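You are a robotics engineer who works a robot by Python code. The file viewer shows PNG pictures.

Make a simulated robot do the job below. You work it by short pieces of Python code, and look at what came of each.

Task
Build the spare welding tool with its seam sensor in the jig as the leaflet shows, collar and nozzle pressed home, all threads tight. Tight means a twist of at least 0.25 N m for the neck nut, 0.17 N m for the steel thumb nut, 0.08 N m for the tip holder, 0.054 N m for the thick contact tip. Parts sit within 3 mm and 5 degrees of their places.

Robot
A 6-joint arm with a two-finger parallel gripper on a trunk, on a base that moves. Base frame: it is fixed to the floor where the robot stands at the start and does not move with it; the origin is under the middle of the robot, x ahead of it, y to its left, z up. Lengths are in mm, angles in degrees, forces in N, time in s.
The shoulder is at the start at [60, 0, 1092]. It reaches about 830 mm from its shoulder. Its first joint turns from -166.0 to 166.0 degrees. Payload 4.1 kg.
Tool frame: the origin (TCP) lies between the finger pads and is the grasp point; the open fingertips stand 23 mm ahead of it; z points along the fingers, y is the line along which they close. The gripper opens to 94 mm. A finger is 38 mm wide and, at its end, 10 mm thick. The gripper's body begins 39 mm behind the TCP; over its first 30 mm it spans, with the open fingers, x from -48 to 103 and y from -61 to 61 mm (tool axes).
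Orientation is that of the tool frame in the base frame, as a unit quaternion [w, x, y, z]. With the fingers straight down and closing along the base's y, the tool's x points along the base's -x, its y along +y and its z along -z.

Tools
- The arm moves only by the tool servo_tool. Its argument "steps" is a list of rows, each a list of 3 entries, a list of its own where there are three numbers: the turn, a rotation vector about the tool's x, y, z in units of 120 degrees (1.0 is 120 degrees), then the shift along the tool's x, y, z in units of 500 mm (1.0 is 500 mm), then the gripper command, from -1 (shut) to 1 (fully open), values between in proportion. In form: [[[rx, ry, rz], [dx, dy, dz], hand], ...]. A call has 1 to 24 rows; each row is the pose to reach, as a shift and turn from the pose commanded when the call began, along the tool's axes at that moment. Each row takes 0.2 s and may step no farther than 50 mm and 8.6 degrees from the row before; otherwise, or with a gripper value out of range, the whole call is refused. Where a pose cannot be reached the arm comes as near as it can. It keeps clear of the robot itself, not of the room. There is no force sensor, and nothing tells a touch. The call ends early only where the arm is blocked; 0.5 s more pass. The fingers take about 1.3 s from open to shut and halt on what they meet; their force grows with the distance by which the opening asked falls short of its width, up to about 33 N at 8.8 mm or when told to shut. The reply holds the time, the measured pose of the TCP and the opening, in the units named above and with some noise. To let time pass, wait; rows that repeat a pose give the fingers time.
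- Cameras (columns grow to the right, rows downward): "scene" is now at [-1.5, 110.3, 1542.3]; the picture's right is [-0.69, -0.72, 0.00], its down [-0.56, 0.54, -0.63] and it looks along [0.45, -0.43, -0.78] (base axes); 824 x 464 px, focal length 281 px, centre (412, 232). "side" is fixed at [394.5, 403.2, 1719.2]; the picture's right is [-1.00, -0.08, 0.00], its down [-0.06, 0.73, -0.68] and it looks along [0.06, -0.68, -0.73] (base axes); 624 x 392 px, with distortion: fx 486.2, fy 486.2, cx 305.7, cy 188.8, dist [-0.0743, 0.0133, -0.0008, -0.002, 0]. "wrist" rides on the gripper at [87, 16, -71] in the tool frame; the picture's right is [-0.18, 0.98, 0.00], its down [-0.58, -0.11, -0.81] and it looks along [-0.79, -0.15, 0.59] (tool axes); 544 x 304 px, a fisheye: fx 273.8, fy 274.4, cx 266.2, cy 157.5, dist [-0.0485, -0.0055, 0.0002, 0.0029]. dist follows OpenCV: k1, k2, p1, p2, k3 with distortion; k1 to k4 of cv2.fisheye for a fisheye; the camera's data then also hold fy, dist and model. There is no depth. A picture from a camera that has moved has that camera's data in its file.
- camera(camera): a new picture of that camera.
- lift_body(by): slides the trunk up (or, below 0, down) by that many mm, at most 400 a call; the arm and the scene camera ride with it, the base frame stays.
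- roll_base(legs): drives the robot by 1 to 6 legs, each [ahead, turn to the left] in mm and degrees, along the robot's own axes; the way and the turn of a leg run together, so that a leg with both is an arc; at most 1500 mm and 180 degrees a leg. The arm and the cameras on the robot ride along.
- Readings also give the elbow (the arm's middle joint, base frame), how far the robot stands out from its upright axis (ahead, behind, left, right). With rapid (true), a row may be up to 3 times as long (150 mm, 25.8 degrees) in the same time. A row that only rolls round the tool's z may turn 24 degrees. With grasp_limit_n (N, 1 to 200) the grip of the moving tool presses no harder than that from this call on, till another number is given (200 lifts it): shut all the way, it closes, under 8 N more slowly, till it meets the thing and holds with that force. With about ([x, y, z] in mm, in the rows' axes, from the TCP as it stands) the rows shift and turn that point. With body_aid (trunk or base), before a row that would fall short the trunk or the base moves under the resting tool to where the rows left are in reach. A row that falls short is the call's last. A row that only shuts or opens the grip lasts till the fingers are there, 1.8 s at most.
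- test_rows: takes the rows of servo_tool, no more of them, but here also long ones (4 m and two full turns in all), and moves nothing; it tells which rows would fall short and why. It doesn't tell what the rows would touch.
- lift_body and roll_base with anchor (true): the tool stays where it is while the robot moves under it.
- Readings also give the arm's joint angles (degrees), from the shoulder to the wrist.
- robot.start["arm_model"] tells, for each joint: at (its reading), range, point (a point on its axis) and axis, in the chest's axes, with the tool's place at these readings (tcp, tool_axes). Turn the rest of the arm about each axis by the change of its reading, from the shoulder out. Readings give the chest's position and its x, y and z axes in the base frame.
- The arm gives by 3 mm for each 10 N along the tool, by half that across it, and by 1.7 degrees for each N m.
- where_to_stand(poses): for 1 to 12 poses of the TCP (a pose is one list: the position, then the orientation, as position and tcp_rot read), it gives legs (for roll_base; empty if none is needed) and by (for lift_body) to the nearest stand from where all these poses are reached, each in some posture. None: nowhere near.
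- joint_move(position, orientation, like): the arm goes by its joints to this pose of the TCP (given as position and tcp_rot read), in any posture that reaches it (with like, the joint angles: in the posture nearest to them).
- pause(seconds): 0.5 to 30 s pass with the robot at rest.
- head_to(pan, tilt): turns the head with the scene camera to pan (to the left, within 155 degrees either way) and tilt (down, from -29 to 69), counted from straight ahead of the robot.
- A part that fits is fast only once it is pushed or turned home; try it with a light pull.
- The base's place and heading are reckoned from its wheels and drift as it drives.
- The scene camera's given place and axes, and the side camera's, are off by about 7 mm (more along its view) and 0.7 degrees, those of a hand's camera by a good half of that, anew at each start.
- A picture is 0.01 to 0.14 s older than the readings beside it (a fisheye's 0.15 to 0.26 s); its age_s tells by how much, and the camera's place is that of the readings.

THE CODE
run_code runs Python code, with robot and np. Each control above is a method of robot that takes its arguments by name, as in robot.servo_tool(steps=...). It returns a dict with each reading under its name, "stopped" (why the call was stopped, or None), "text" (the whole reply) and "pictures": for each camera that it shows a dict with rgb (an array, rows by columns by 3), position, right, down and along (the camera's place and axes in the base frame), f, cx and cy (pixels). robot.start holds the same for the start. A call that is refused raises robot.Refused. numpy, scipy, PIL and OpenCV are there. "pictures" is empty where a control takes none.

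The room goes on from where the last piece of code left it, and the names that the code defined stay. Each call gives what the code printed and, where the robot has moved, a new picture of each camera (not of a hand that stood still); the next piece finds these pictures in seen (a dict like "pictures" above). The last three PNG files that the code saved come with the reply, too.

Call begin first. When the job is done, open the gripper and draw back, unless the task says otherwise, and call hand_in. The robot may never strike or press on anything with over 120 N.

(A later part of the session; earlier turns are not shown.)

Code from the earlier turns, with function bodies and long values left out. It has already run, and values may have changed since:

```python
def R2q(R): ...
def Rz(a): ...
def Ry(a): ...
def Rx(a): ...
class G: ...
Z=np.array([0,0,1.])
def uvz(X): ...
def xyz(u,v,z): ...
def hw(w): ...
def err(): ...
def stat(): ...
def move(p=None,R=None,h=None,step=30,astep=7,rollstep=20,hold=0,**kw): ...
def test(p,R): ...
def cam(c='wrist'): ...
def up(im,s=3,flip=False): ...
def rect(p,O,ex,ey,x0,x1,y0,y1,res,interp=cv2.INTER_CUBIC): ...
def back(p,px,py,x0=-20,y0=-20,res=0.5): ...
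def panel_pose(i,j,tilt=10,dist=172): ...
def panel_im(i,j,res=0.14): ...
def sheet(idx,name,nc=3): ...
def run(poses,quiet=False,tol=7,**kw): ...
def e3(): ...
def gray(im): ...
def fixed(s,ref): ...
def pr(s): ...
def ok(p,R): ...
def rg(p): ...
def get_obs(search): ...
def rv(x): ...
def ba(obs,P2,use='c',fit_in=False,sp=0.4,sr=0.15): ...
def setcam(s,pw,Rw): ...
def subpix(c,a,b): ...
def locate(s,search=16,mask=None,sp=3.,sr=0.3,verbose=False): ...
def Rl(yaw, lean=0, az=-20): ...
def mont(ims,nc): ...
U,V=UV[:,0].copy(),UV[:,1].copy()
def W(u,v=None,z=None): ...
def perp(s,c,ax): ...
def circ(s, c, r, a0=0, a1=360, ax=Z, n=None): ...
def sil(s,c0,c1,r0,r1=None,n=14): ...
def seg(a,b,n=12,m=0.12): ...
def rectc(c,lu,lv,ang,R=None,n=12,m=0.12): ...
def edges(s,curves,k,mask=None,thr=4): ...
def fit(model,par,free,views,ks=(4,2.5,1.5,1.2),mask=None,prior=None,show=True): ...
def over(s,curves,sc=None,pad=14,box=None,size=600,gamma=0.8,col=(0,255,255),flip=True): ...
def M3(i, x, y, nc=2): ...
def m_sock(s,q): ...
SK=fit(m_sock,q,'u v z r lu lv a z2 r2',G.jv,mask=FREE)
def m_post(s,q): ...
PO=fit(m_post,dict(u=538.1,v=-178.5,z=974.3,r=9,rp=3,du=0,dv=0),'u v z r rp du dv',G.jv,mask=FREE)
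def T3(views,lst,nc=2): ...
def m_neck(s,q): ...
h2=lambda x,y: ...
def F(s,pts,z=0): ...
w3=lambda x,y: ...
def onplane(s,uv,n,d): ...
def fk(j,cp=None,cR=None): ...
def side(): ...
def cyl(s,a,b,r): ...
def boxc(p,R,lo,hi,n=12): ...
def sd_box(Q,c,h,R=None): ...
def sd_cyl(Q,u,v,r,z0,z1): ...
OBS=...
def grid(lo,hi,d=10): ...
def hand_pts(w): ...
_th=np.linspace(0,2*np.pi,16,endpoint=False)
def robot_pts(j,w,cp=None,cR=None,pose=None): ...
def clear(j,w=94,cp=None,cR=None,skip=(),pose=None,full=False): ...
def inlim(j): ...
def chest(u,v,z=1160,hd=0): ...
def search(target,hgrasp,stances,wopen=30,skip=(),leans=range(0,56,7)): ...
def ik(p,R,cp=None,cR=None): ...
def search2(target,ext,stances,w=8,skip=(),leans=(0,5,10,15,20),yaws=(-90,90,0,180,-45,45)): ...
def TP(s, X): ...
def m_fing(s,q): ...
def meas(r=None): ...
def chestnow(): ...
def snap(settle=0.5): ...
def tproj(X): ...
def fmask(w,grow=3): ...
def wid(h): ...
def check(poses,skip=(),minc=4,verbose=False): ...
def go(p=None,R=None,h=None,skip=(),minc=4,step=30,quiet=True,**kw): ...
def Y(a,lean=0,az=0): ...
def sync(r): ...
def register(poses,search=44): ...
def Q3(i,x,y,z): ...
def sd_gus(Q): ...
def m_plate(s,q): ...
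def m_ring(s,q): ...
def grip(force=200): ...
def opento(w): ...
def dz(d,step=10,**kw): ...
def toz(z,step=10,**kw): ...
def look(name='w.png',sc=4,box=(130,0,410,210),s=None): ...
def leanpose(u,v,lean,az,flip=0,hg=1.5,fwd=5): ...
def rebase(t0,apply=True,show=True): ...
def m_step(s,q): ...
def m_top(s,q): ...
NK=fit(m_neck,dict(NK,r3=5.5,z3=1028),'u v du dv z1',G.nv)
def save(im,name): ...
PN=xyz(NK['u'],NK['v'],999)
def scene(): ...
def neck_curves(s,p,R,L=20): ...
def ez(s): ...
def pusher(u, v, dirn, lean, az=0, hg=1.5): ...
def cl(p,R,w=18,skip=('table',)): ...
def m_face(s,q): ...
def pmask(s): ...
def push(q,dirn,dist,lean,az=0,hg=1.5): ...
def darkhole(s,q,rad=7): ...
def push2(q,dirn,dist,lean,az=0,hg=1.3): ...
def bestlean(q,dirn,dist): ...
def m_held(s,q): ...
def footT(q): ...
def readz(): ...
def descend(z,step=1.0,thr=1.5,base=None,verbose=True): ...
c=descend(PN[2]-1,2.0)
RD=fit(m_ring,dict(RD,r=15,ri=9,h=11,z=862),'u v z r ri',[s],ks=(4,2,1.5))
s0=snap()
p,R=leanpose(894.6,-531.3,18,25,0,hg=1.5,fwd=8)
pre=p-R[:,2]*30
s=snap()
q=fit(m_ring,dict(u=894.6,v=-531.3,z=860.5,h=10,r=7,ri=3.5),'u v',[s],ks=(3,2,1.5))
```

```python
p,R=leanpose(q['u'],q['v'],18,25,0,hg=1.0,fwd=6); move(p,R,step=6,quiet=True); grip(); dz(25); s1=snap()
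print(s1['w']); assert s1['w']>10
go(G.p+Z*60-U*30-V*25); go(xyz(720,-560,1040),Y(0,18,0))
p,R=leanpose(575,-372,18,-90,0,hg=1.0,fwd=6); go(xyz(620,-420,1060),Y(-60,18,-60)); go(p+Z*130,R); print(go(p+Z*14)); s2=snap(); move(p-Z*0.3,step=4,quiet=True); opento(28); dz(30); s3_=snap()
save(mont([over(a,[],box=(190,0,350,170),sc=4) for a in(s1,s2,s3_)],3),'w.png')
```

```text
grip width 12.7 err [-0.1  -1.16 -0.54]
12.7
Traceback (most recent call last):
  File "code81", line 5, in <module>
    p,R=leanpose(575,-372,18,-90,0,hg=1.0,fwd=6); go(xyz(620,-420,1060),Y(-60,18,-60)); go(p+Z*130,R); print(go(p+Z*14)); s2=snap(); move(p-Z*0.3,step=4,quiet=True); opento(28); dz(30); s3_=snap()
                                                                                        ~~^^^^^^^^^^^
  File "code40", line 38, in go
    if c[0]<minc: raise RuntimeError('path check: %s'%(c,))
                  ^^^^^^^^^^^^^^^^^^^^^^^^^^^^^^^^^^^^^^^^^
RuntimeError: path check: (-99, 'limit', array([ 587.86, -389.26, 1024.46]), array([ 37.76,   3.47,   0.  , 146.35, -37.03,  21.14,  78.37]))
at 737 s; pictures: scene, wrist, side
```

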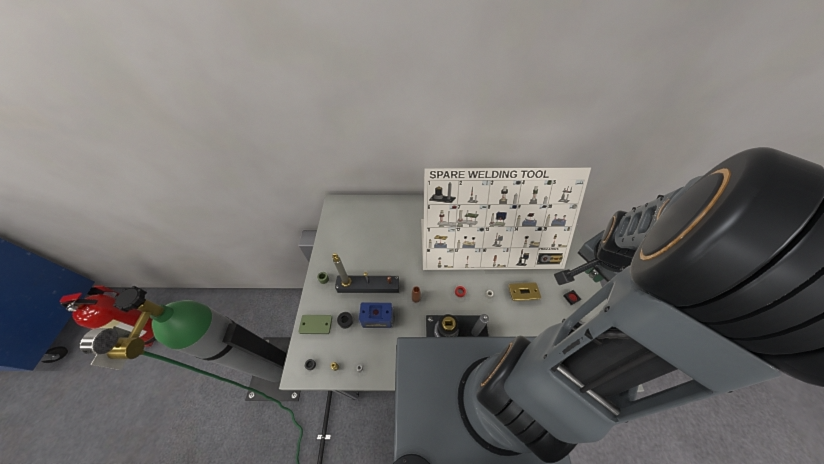

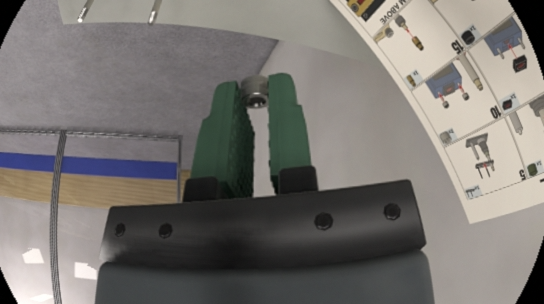

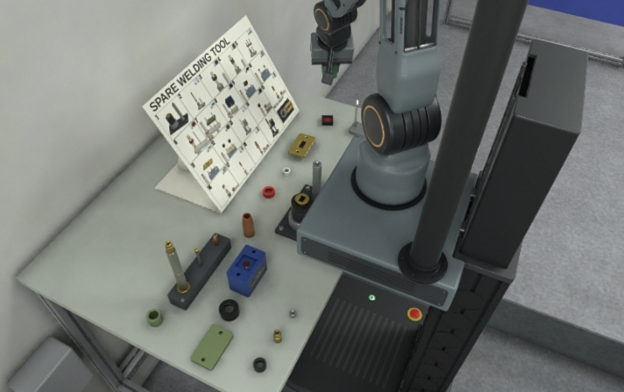

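```python
p,R=leanpose(575,-372,18,-165,0,hg=1.0,fwd=6); go(xyz(610,-400,1060),Y(-115,18,-115)); go(p+Z*150,R); print(go(p+Z*14)); s2=snap(); move(p-Z*0.3,step=4,quiet=True); opento(28); dz(30); s3_=snap()
save(mont([over(a,[],box=(190,0,350,170),sc=4) for a in(s1,s2,s3_)],3),'w.png')
```

```text
(15.5, 'table', 'hand', array([ 570.21, -373.28,  894.25]))
at 746 s; pictures: scene, wrist, side, w.png
```

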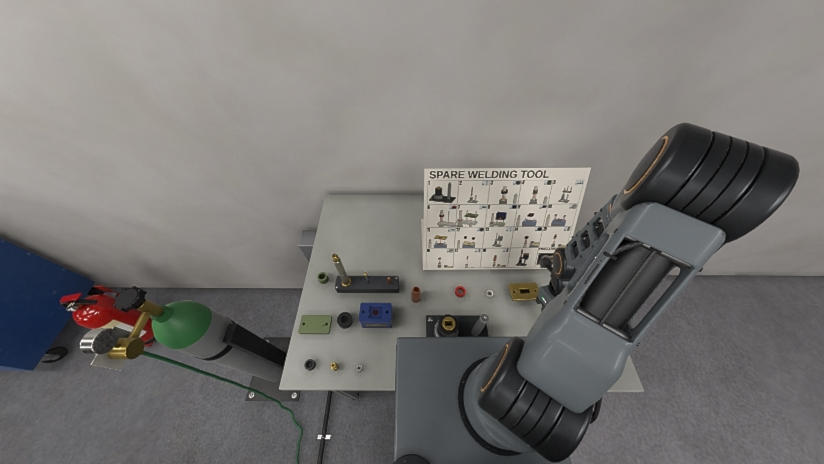

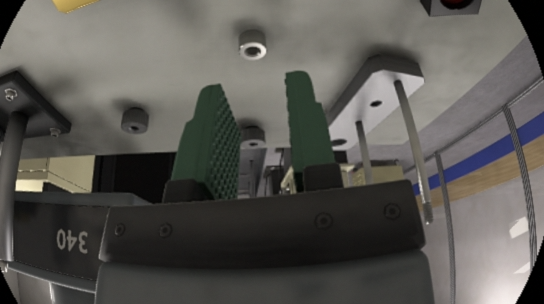

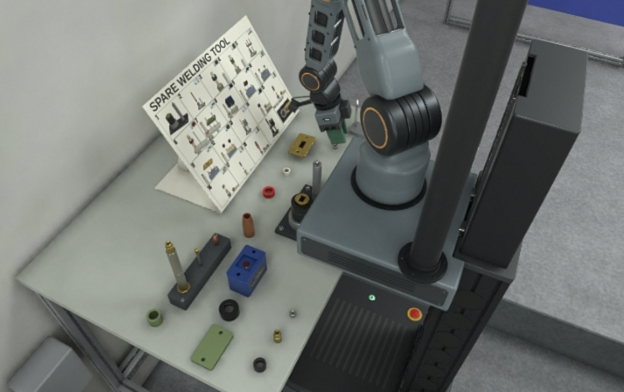

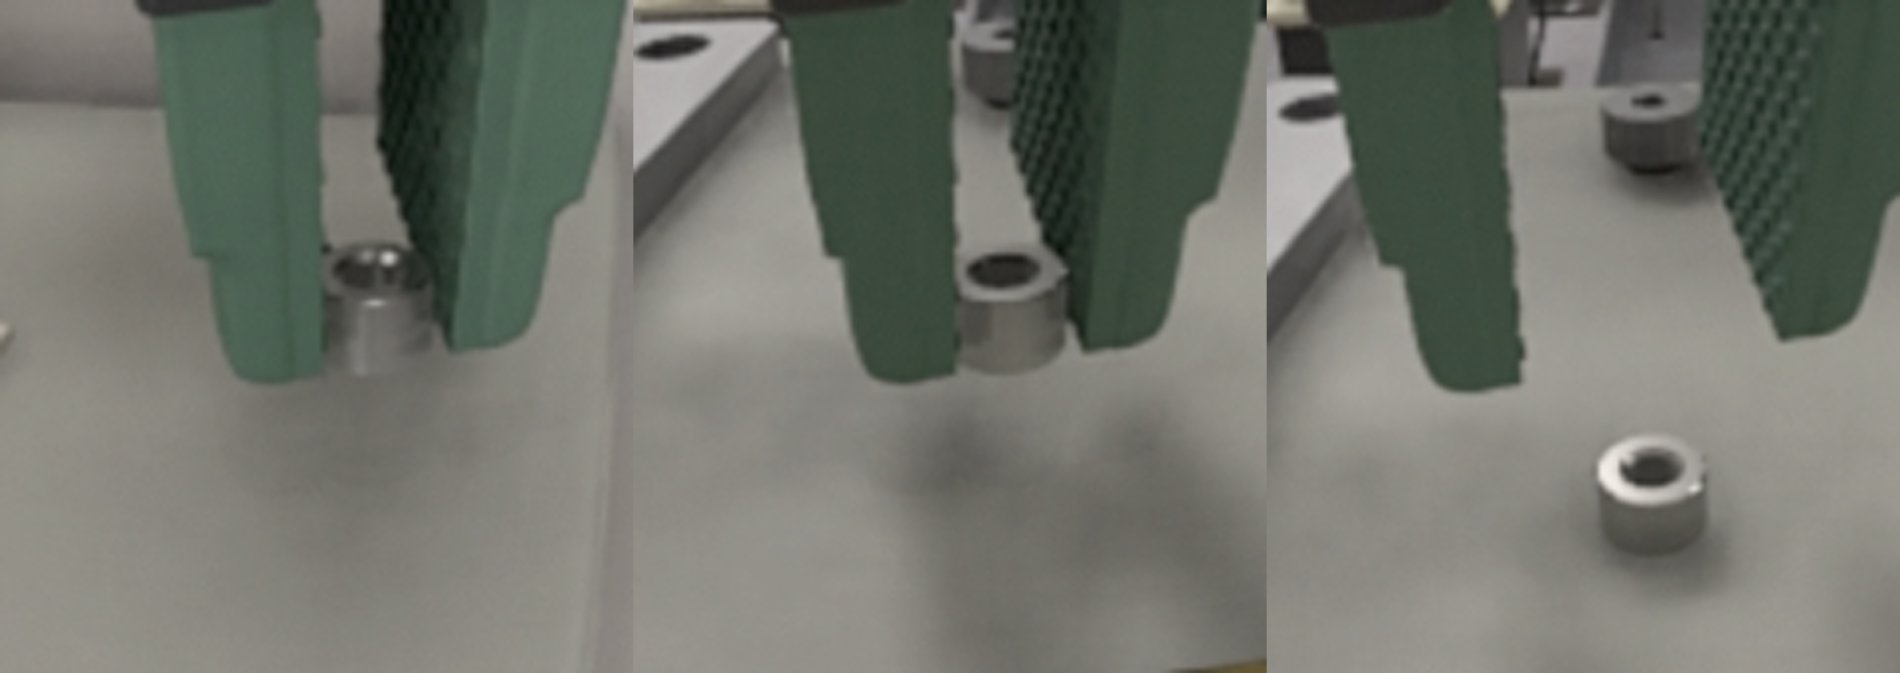

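```python
go(G.p+Z*150); go(xyz(660,-380,1120),Y(-80)); go(xyz(680,-200,1200),Y(0),h=1)
sync(robot.roll_base(legs=[[-148,0]])); del OBS['box']; G.t0=G.last['t']
register([(xyz(680,-200,1100),Y(0,10)),(xyz(690,-280,1080),Y(10,10)),(xyz(690,-160,1080),Y(-20,10)),(xyz(660,-220,1050),Y(0,0)),(xyz(680,-200,1080),Y(-10,0))])
OBS['box']=lambda Q,c=uvz(chestnow()[0]): sd_box(Q,c+[22,50,-205],np.array([155,150,41]))
G.jv=[]
for u,v,z,yaw in [(530,-110,1015,0),(530,-165,1015,0),(537,-110,1015,-45),(537,-105,1015,-90),(537,-110,1015,45),(537,-130,1020,90),(537,-105,1015,170)]:
    go(xyz(u,v,z),Y(yaw)); s=snap(); G.jv.append(s)
rebase(G.t0+6)
SK=fit(m_sock,SK,'u v z r lu lv a z2 r2',G.jv)
for s in G.jv: fit(m_sock,SK,'u v a',[s],ks=(3,1.5,1.2))
def m_post(s,q):
    c=W(q['u'],q['v'],q['z']); b=W(q['u']+q['du'],q['v']+q['dv'],875)
    return [circ(s,c,q['r'],80,130),circ(s,c,q['r'],230,280),circ(s,c,q['r'],-60,60)]+sil(s,b,c,q['r'],n=30)
PO=fit(m_post,PO,'u v z r du dv',G.jv[:6])
save(mont([over(s,m_sock(s,SK),size=450) for s in G.jv]+[over(G.jv[1],m_post(G.jv[1],PO),size=450)],4),'w.png')
```

```text
None tcp [ 528.74 -202.11 1201.91] base [ 159.8  -181.98] hd 1.1 trunk [-588.0, 2.0]
   95 0.06 [ 0.45 -1.99  0.38] [-0.07  0.07 -0.04]
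   85 0.09 [ 0.88 -2.25  0.12] [-0.03 -0.08 -0.04]
   71 0.06 [ 0.83 -1.86 -0.48] [-0.05  0.01 -0.  ]
   46 0.08 [ 1.54 -1.75 -0.48] [ 0.04  0.08 -0.01]
   67 0.05 [ 0.94 -1.56 -0.36] [-0.01  0.06 -0.1 ]
cmd residuals [[-0.2, -0.2, -0.4], [0.8, 1.6, 0.0], [-0.0, -0.8, -0.2], [-0.6, -0.8, -0.1], [-0.1, 0.3, 0.6]]
chest [ 164.29 -186.8  1158.45] hd 1.025124843012744
rebase n 10 shift [-0.26 -0.18  0.62] rot [ 0.05 -0.02 -0.08] res sd [0.95 1.28 1.  ]
u=535.87(0.03) v=-102.37(0.03) z=938.34(0.05) r=15.01(0.03) lu=11.95(0.08) lv=18.10(0.09) a=0.63(0.46) z2=929.82(0.14) r2=23.85(0.06) | n 666/812 med 0.35 px
u=535.87(0.04) v=-102.27(0.04) a=0.76(0.78) | n 116/116 med 0.14 px
u=536.09(0.05) v=-102.14(0.04) a=0.68(0.66) | n 104/116 med 0.11 px
u=535.50(0.03) v=-102.26(0.05) a=0.41(0.58) | n 113/116 med 0.15 px
u=536.20(0.05) v=-103.31(0.07) a=0.16(1.45) | n 113/116 med 0.28 px
u=535.80(0.04) v=-103.57(0.03) a=0.33(0.59) | n 115/116 med 0.10 px
u=536.53(0.06) v=-103.90(0.06) a=0.15(0.76) | n 111/116 med 0.23 px
u=535.81(0.05) v=-102.66(0.04) a=0.21(1.03) | n 114/116 med 0.19 px
u=537.17(0.07) v=-177.72(0.07) z=975.84(0.12) r=9.83(0.03) du=-0.59(0.18) dv=0.34(0.17) | n 298/522 med 0.28 px
at 783 s; pictures: scene, wrist, side, w.png
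```

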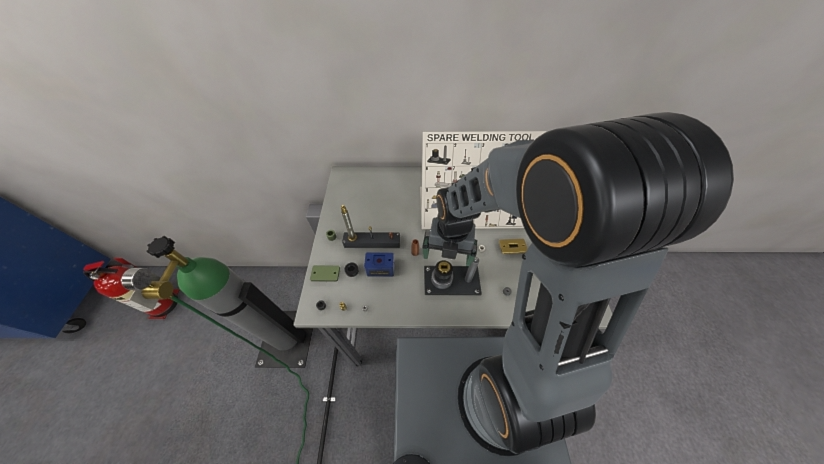

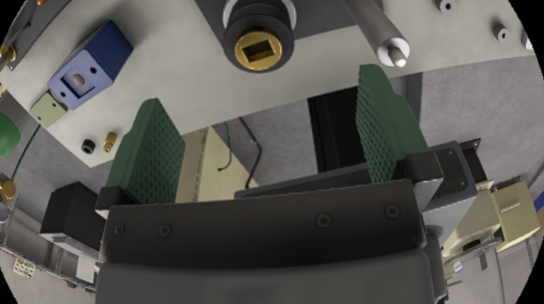

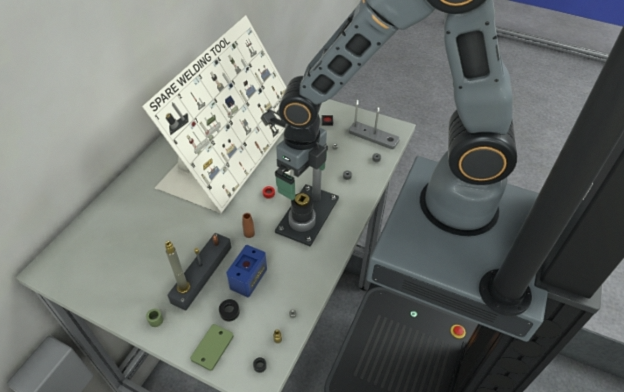

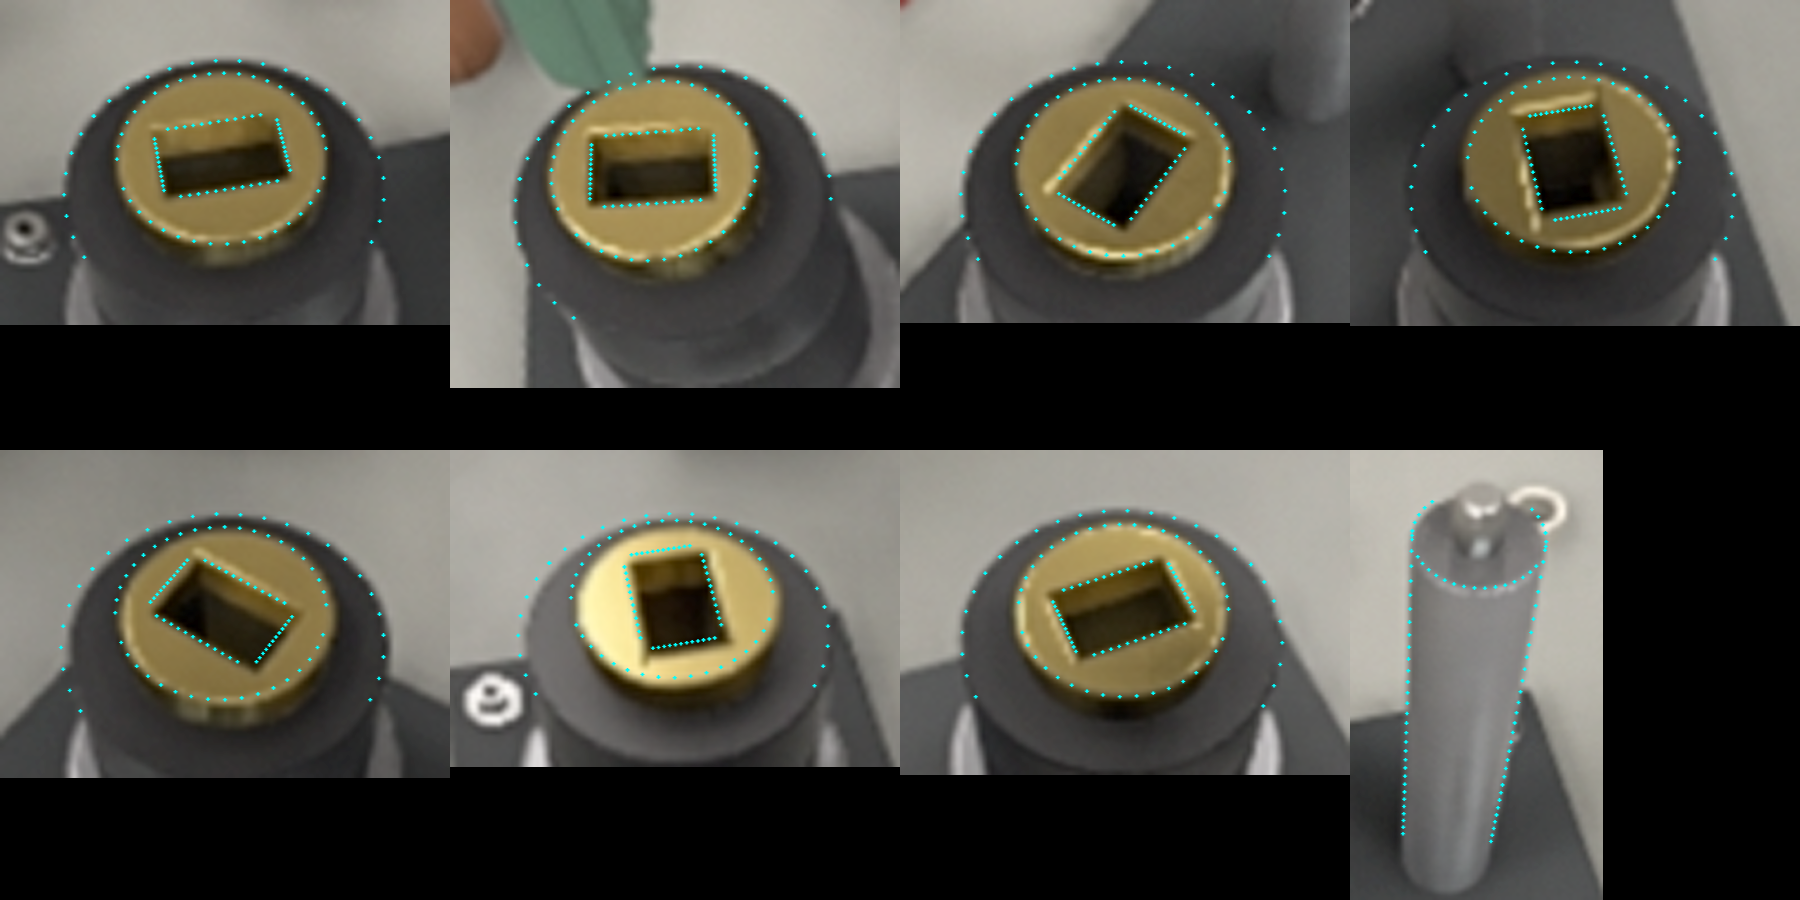

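```python
JU,JV,JZ,JA_=535.9,-102.8,938.3,0.8
go(xyz(537,-105,1100),Y(90)); go(xyz(600,0,1110),Y(0)); go(xyz(660,168,1110),h=hw(40))
G.nv=[]
for yaw,z in[(-70,1065),(60,1065),(0,1065)]:
    R=Y(yaw); go(xyz(664,168.5,z)+R[:,0]*20,R); G.nv.append(snap())
NK=fit(m_neck,NK,'u v du dv z1',G.nv)
save(mont([over(s,m_neck(s,NK),size=800) for s in G.nv],3),'w.png')
```

```text
u=663.85(0.04) v=168.12(0.04) du=-0.18(0.07) dv=-0.03(0.08) z1=1005.45(0.12) | n 314/396 med 0.25 px
at 801 s; pictures: scene, wrist, side, w.png
```

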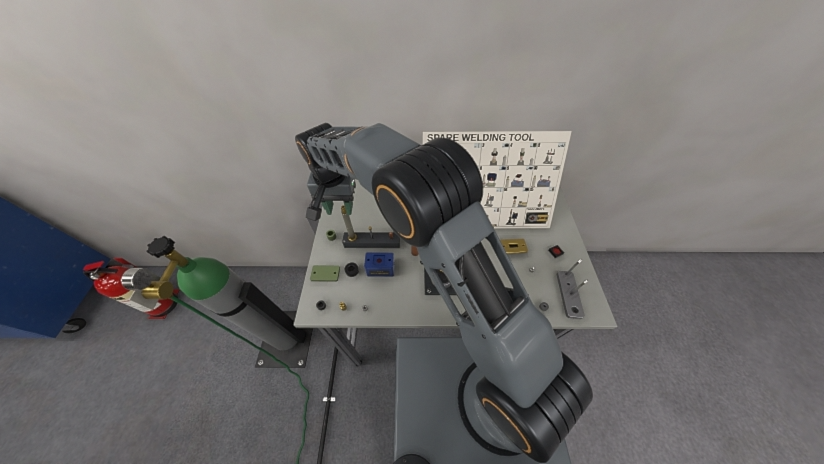

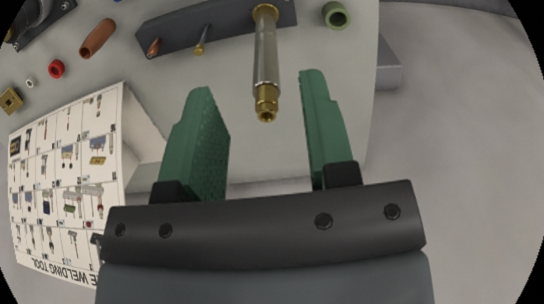

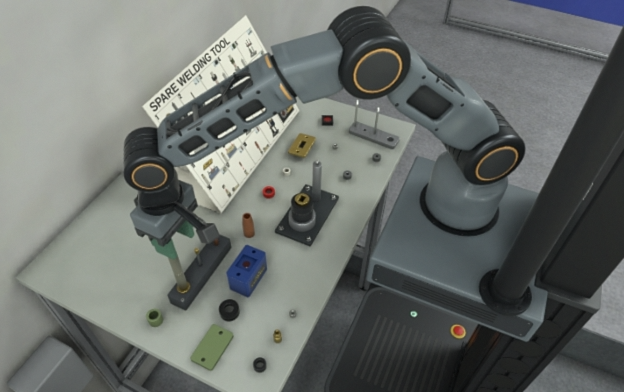

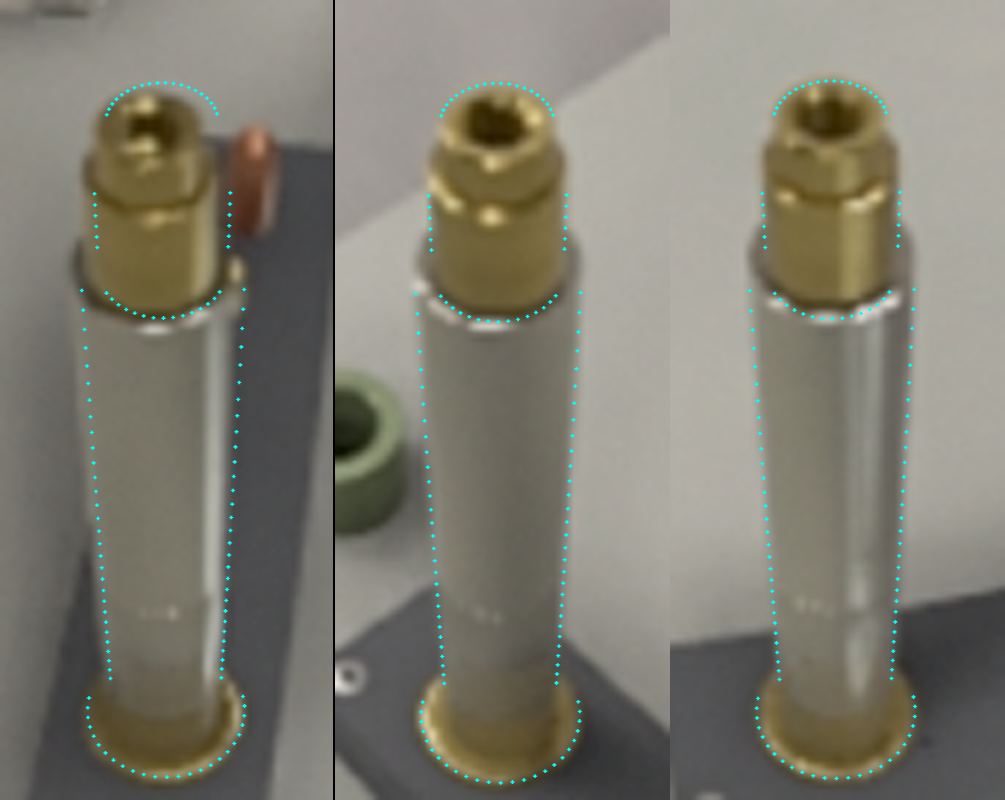

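```python
R=Y(JA_); PN=xyz(664.1,168.2,997)+R[:,0]*12
go(PN+Z*68,R); move(PN,step=10,quiet=True); grip(); s1=snap(); dz(14,4); dz(24,6); s2=snap(); del OBS['neck']
G.held=np.vstack([np.array([-12,0,t])+[9*np.cos(a),9*np.sin(a),0] for t in np.arange(30,146,10) for a in _th[::2]])
go(G.p+Z*80); go(xyz(640,-90,1115)); go(xyz(668,-85,1020)); s3=snap()
def m_neckh(s,q):
    Q=Ry(q['b'])@Rx(q['a']); ax=Q[:,2]; o=np.array([q['x'],q['y'],0]); a=lambda t:TP(s,o+ax*(t+q['d'])); aw=a(1)-a(0); Qr=Q@Rz(q['c'])
    T=lambda x,y,t:TP(s,o+Qr@np.array([x,y,t+q['d']])); tx,ty,L=q['tx']/2,q['ty']/2,139.8
    return [circ(s,a(114.2),13,60,110,ax=-aw),circ(s,a(114.2),13,-110,-60,ax=-aw),circ(s,a(-7.6),7,-60,60,ax=-aw)]+sil(s,a(60),a(106),9,n=14)+[seg(T(tx,-ty,L),T(tx,ty,L),14,0.08)]+[seg(T(tx,sg*ty,L-6),T(tx,sg*ty,L),4) for sg in(-1,1)]
NH=fit(m_neckh,dict(a=0,b=0,c=0,x=-12,y=0,d=0,tx=11.5,ty=17.5),'a b x d c ty tx',[s3],ks=(3,2,1.2),prior=dict(x=0.7,d=0.7,tx=0.3))
save(mont([over(a,m_neckh(a,NH),box=(240,5,300,60),sc=10) for a in(s1,s2,s3)],3),'w.png')
```

```text
grip width 17.8 err [-0.29 -0.03  1.45]
a=0.02(0.06) b=1.11(0.24) x=-15.73(0.78) d=2.21(0.57) c=8.39(1.08) ty=17.29(0.21) tx=11.59(0.34) | n 62/77 med 0.11 px
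at 813 s; pictures: scene, wrist, side, w.png
```

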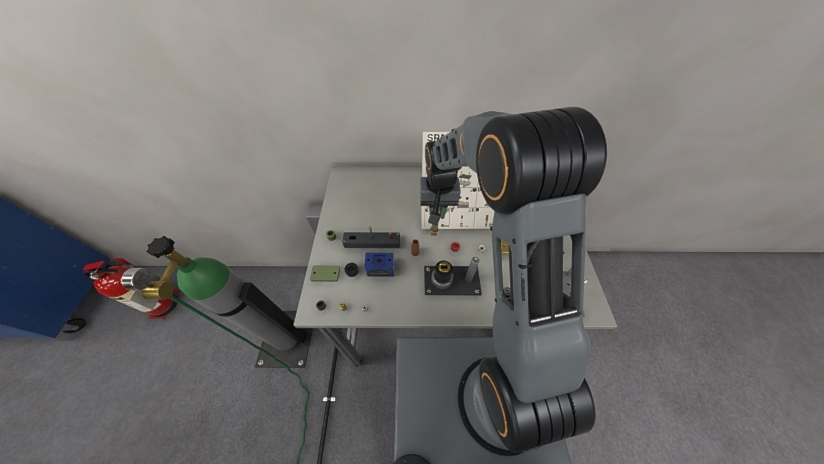

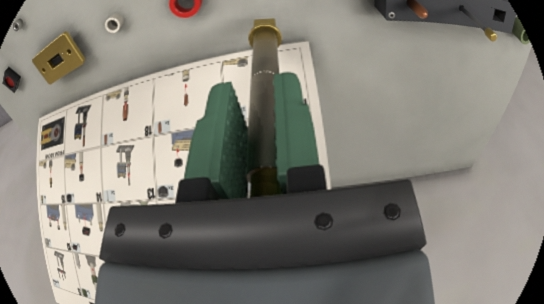

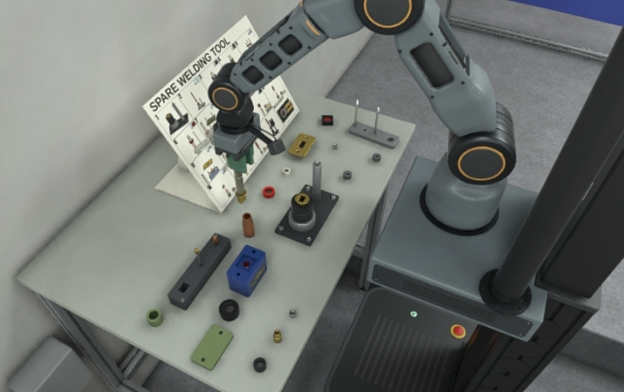

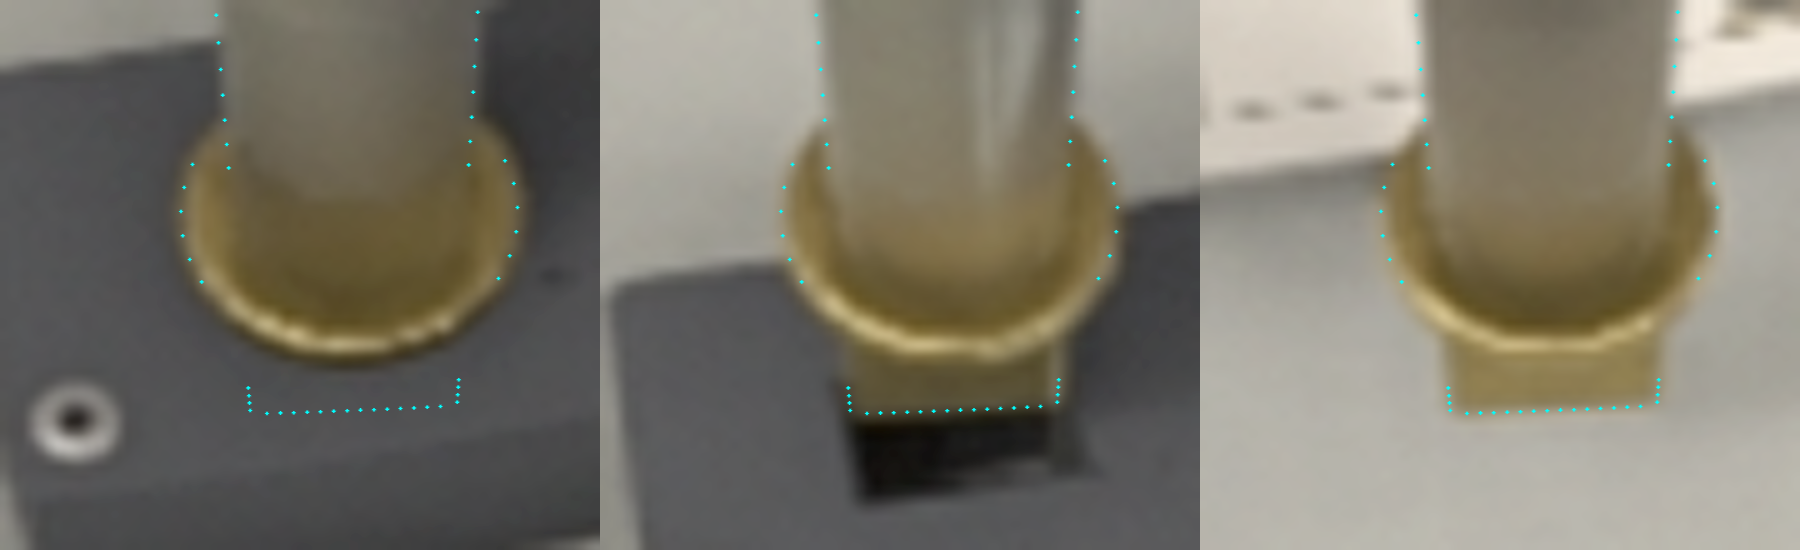

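```python
def m_foot(s,q): return [m_neckh(s,q)[i] for i in(0,1,3,4,5,6,7)]
NH=fit(m_foot,dict(a=0,b=0,c=8,x=-12,y=0,d=0,tx=11.5,ty=17.4),'a b c ty',[s3,snap()],ks=(2,1.2,1.0))
def neckframe(q):
    Q=Ry(q['b'])@Rx(q['a']); return np.array([q['x'],q['y'],0])+Q[:,2]*(139.8+q['d']),Q@Rz(q['c'])
fo,Qn=neckframe(NH); print(fo)
Rh=Y(JA_)@Qn.T
go(xyz(640,-90,1115)); go(xyz(JU,JV,JZ+25)-Rh@fo,Rh); 
def m_sock2(s,q):
    c=W(q['u'],q['v'],q['z']); c2=W(q['u'],q['v'],q['z']-8.5)
    return [circ(s,c,15,-75,75),circ(s,c2,23.9,70,125),circ(s,c2,23.9,235,290)]+([rectc(c,12,18,q['a'])[1]] if q.get('hole',1) else [])
ims=[]
for h in(12,3):
    go(xyz(JU,JV,JZ+h)-Rh@fo,Rh,skip=('jig',),step=5); s=snap()
    nh=fit(m_foot,NH,'a b c',[s],ks=(1.5,1.0)); q=fit(m_sock2,dict(u=JU,v=JV,z=JZ,a=JA_,hole=h>5),'u v a' if h>5 else 'u v',[s],ks=(3,1.5,1.2))
    print('foot - socket',uvz(TP(s,neckframe(nh)[0]))-[q['u'],q['v'],q['z']],ez(s))
    ims.append(over(s,m_foot(s,nh)+m_sock2(s,q),box=(225,0,305,62),sc=11))
save(mont(ims,2),'w.png')
```

```text
a=-0.20(0.03) b=-0.03(0.03) c=6.24(0.96) ty=17.19(0.20) | n 104/124 med 0.26 px
[-12.07   0.49 139.8 ]
a=-0.16(0.04) b=0.16(0.04) c=6.26(0.98) | n 54/62 med 0.21 px
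u=535.89(0.12) v=-103.12(0.18) a=0.73(1.30) | n 41/42 med 0.31 px
foot - socket [ 0.13  0.45 12.6 ] [ 0.55 -0.44  0.86]
a=-0.14(0.04) b=0.14(0.03) c=6.29(0.92) | n 55/62 med 0.18 px
u=535.79(0.11) v=-102.81(0.13) | n 30/30 med 0.26 px
foot - socket [0.94 0.46 3.59] [1.25 0.28 0.83]
at 819 s; pictures: scene, wrist, side, w.png
```

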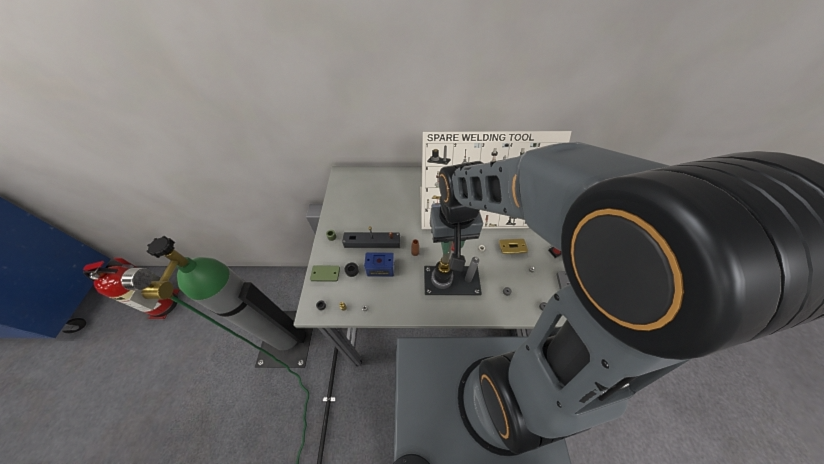

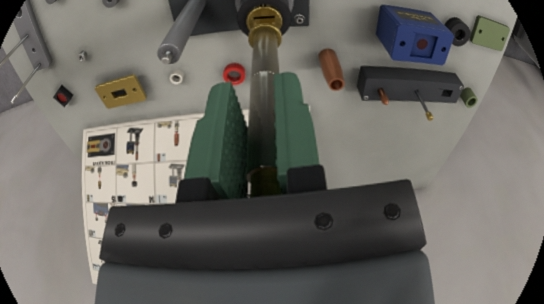

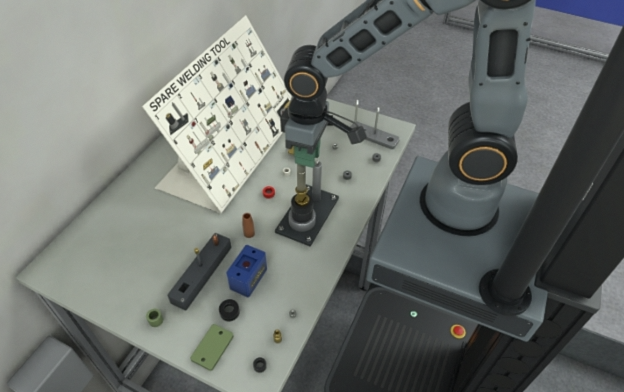

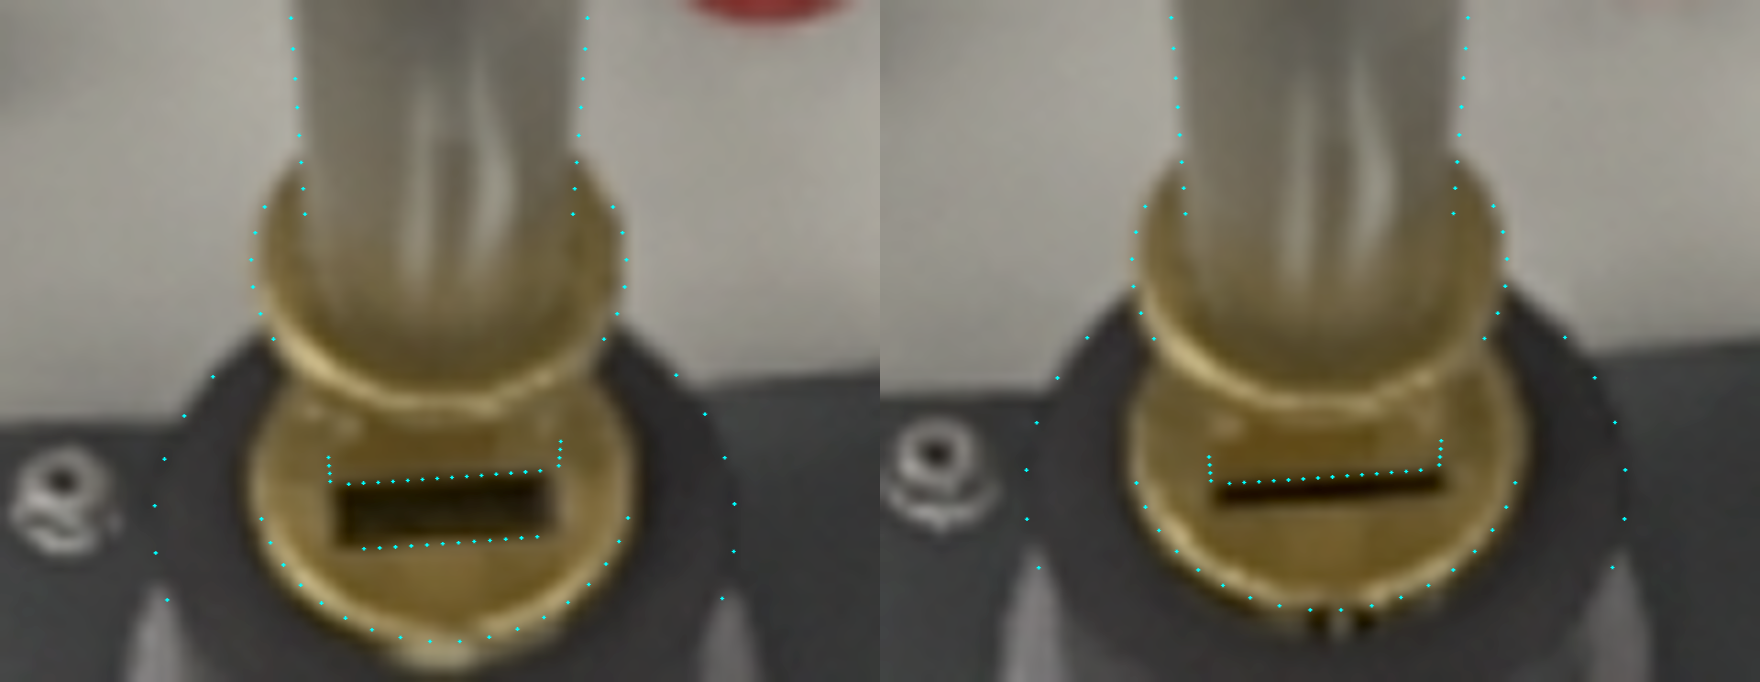

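```python
def noff(s):
    nh=fit(m_foot,NH,'a b',[s],ks=(1.5,1.0),show=False); q=fit(m_sock2,dict(u=JU,v=JV,z=JZ,a=JA_,hole=0),'u v',[s],ks=(3,1.5,1.2),show=False)
    return uvz(TP(s,neckframe(nh)[0]))-[q['u'],q['v'],q['z']],over(s,m_sock2(s,q),box=(235,0,295,50),sc=8)
ims=[]; o=np.array([0.8,0.45,3.6])
for k in range(5):
    g=0.8 if o[2]>1.2 else 0
    move(G.p-W(o[0]*g,o[1]*g,1.5),quiet=True); s=snap(); o,im=noff(s); ims.append(im); e=ez(s); print(round(G.p[2],1),'off',o,'defl',e)
    if e[2]>2.4: break
save(mont(ims,4),'w.png')
```

```text
1079.6 off [ 0.66 -0.25  1.62] defl [1.2  0.13 0.13]
1078.1 off [-0.08  0.29  0.02] defl [ 0.84  0.94 -0.02]
1076.6 off [ 0.57  0.31 -1.47] defl [1.38 0.84 0.04]
1075.1 off [ 0.94  0.14 -2.11] defl [-0.04 -0.37  1.23]
1073.6 off [ 1.99  0.11 -4.53] defl [-0.18 -0.61 -0.08]
at 824 s; pictures: scene, wrist, side, w.png
```

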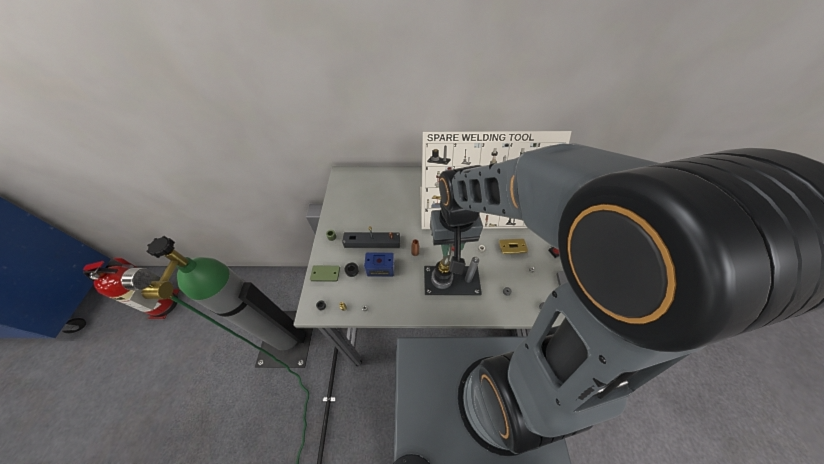

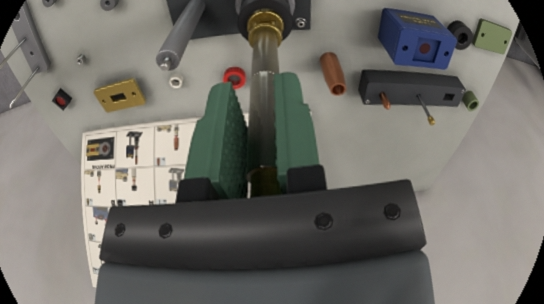

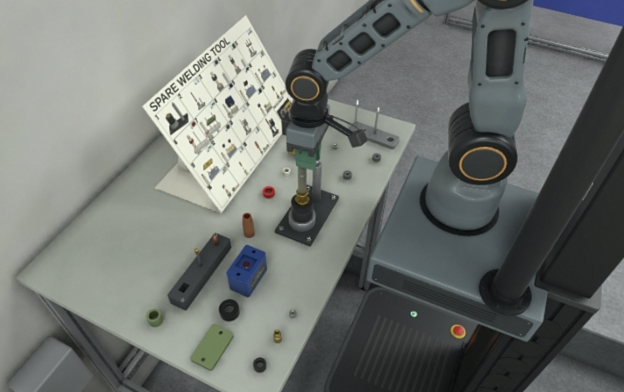

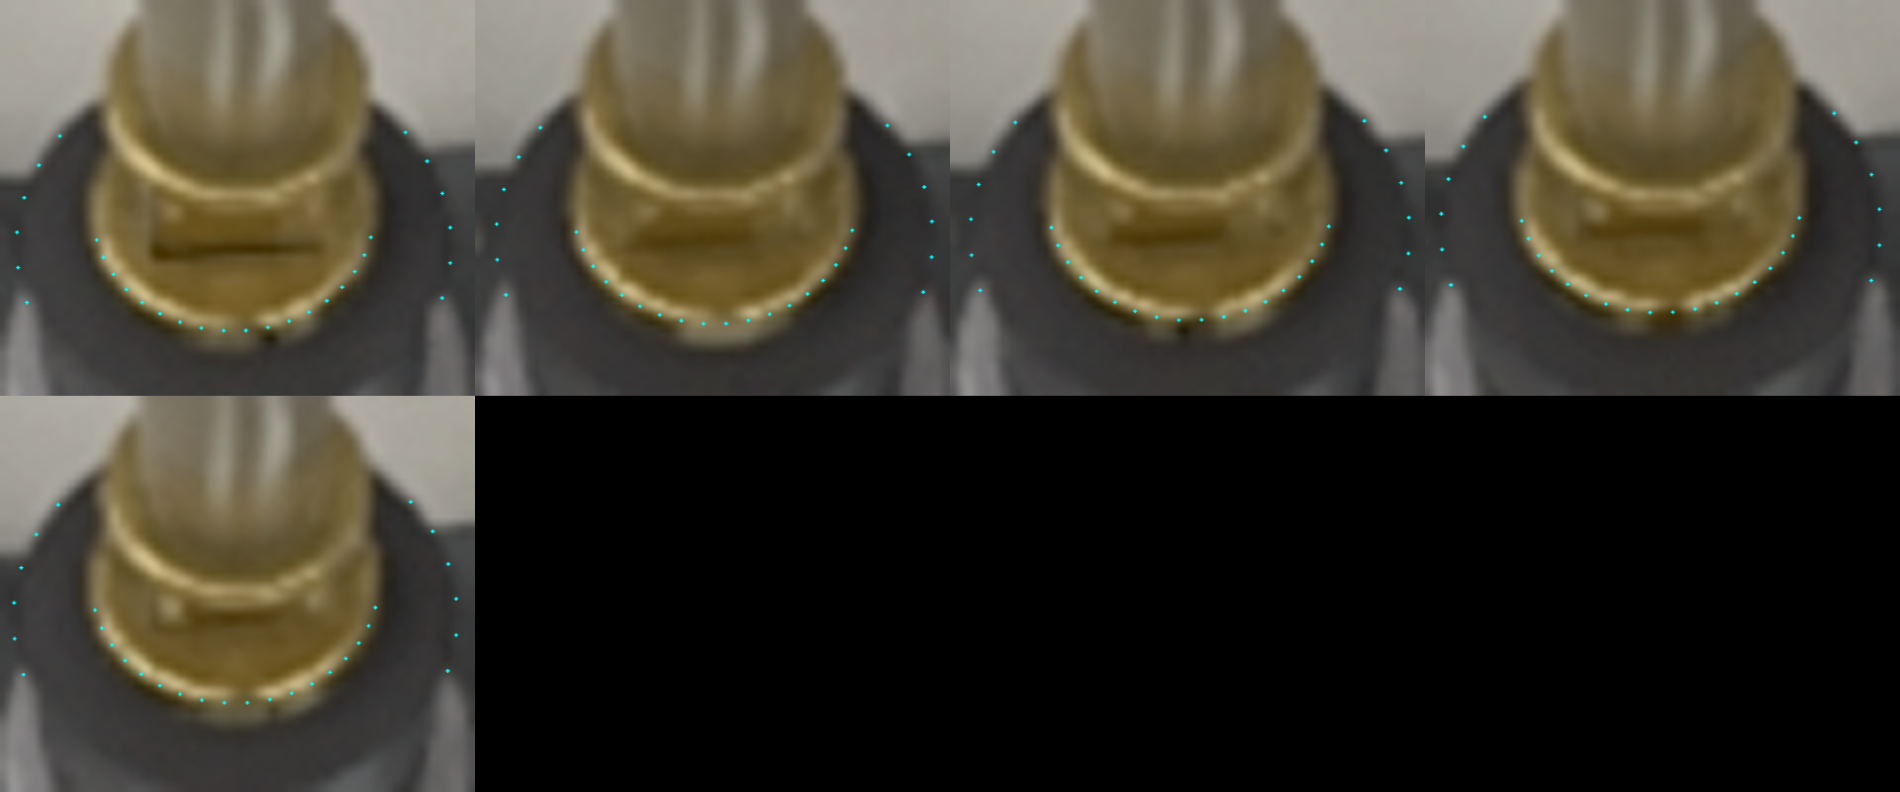

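```python
move(G.p+U*0.5,quiet=True)
c=descend(1052,2.0,thr=2.0); s0=snap(); print(ez(s0))
if c:
    toz(c-4,tol=12); s1=snap(); print('pressed',uvz(s1['mp']),ez(s1)); toz(c)
save(mont([over(a,[],box=(235,0,295,60),sc=8) for a in(s0,s1)],2),'w.png')
```

```text
contact [(1059.6, -0.7), (1057.6, -1.7), (1055.6, -0.6), (1053.6, 1.4), (1052.0, 3.0)] lat [0.07 0.53] -> z 1055.7
[0.07 0.53 3.67]
pressed [ 523.37 -104.16 1055.69] [0.05 0.28 4.02]
at 838 s; pictures: scene, wrist, side, w.png
```

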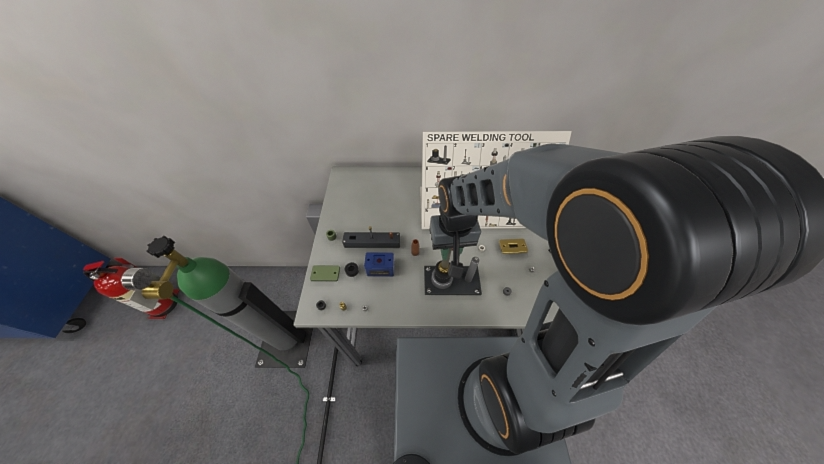

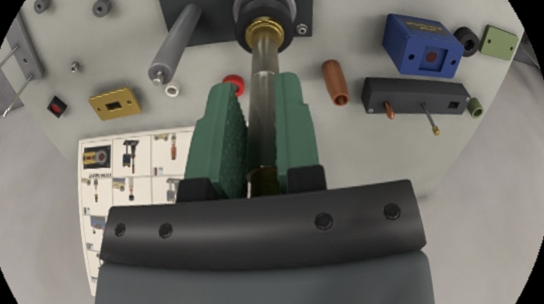

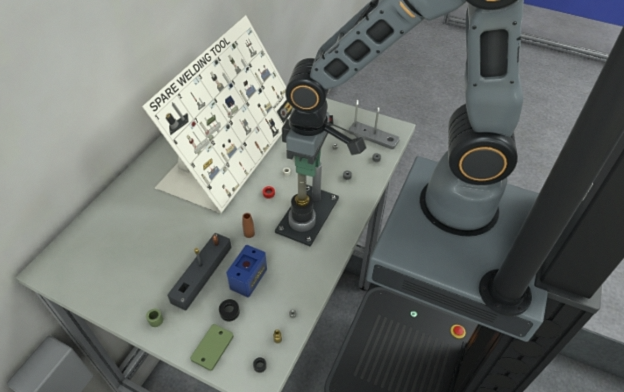

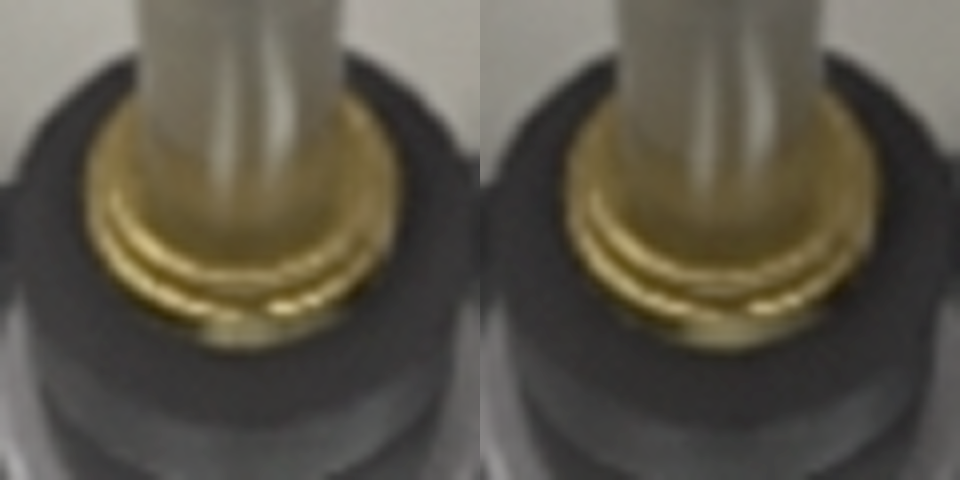

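```python
opento(40); G.held=None; dz(68); OBS['neck']=lambda Q:sd_cyl(Q,JU,JV,9,938,1087)
G.nv=[]
for yaw in(0,-60,-120,-60,0,60,120):
    R=Y(yaw); go(xyz(JU,JV,1124)+R[:,0]*15,R); G.nv.append(snap())
def m_neck(s,q):
    ax=lambda z: W(q['u']+q['du']*(z-1064)/100,q['v']+q['dv']*(z-1064)/100,z); z1=q['z1']
    return sil(s,ax(z1-100),ax(z1-3),q['r'],n=30)+sil(s,ax(z1+5),ax(z1+13),q['r2'],n=6)+[circ(s,ax(z1+q['h3']),q['r3'],110,250),circ(s,ax(z1),q['r2'],-60,60)]
NK=fit(m_neck,dict(u=JU,v=JV,du=0,dv=0,r=9,r2=7,z1=1064,h3=23,r3=5.5),'u v du dv r r2 z1 h3 r3',G.nv)
for s in G.nv: fit(m_neck,NK,'u v',[s],ks=(2,1.2))
save(mont([over(s,m_neck(s,NK),size=700) for s in G.nv[1:]],6),'a.png')
go(xyz(564,100,1130),Y(0),h=hw(60)); G.tv=[]
for yaw in(0,-60,50):
    go(xyz(564,160,945),Y(yaw)); G.tv.append(snap())
NU=fit(m_ring,dict(u=564,v=160,z=870,h=19,r=19.5,ri=9.5),'u v z h r ri',G.tv)
save(mont([over(s,m_ring(s,NU),size=600) for s in G.tv],3),'w.png')
```

```text
u=536.67(0.03) v=-102.78(0.03) du=0.12(0.07) dv=-0.23(0.07) r=8.92(0.02) r2=7.09(0.05) z1=1062.31(0.12) h3=23.08(0.23) r3=5.09(0.14) | n 638/728 med 0.31 px
u=536.08(0.10) v=-102.56(0.05) | n 100/104 med 0.22 px
u=537.05(0.06) v=-103.46(0.11) | n 95/104 med 0.29 px
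u=536.75(0.06) v=-102.87(0.06) | n 89/104 med 0.21 px
u=536.54(0.05) v=-102.99(0.10) | n 97/104 med 0.27 px
u=537.28(0.09) v=-102.70(0.04) | n 99/104 med 0.20 px
u=536.65(0.06) v=-103.06(0.08) | n 97/104 med 0.22 px
u=535.62(0.05) v=-102.63(0.09) | n 94/104 med 0.21 px
u=564.91(0.06) v=161.15(0.05) z=867.71(0.14) h=17.14(0.30) r=19.57(0.06) ri=9.19(0.08) | n 200/213 med 0.31 px
at 868 s; pictures: scene, wrist, side, a.png, w.png
```

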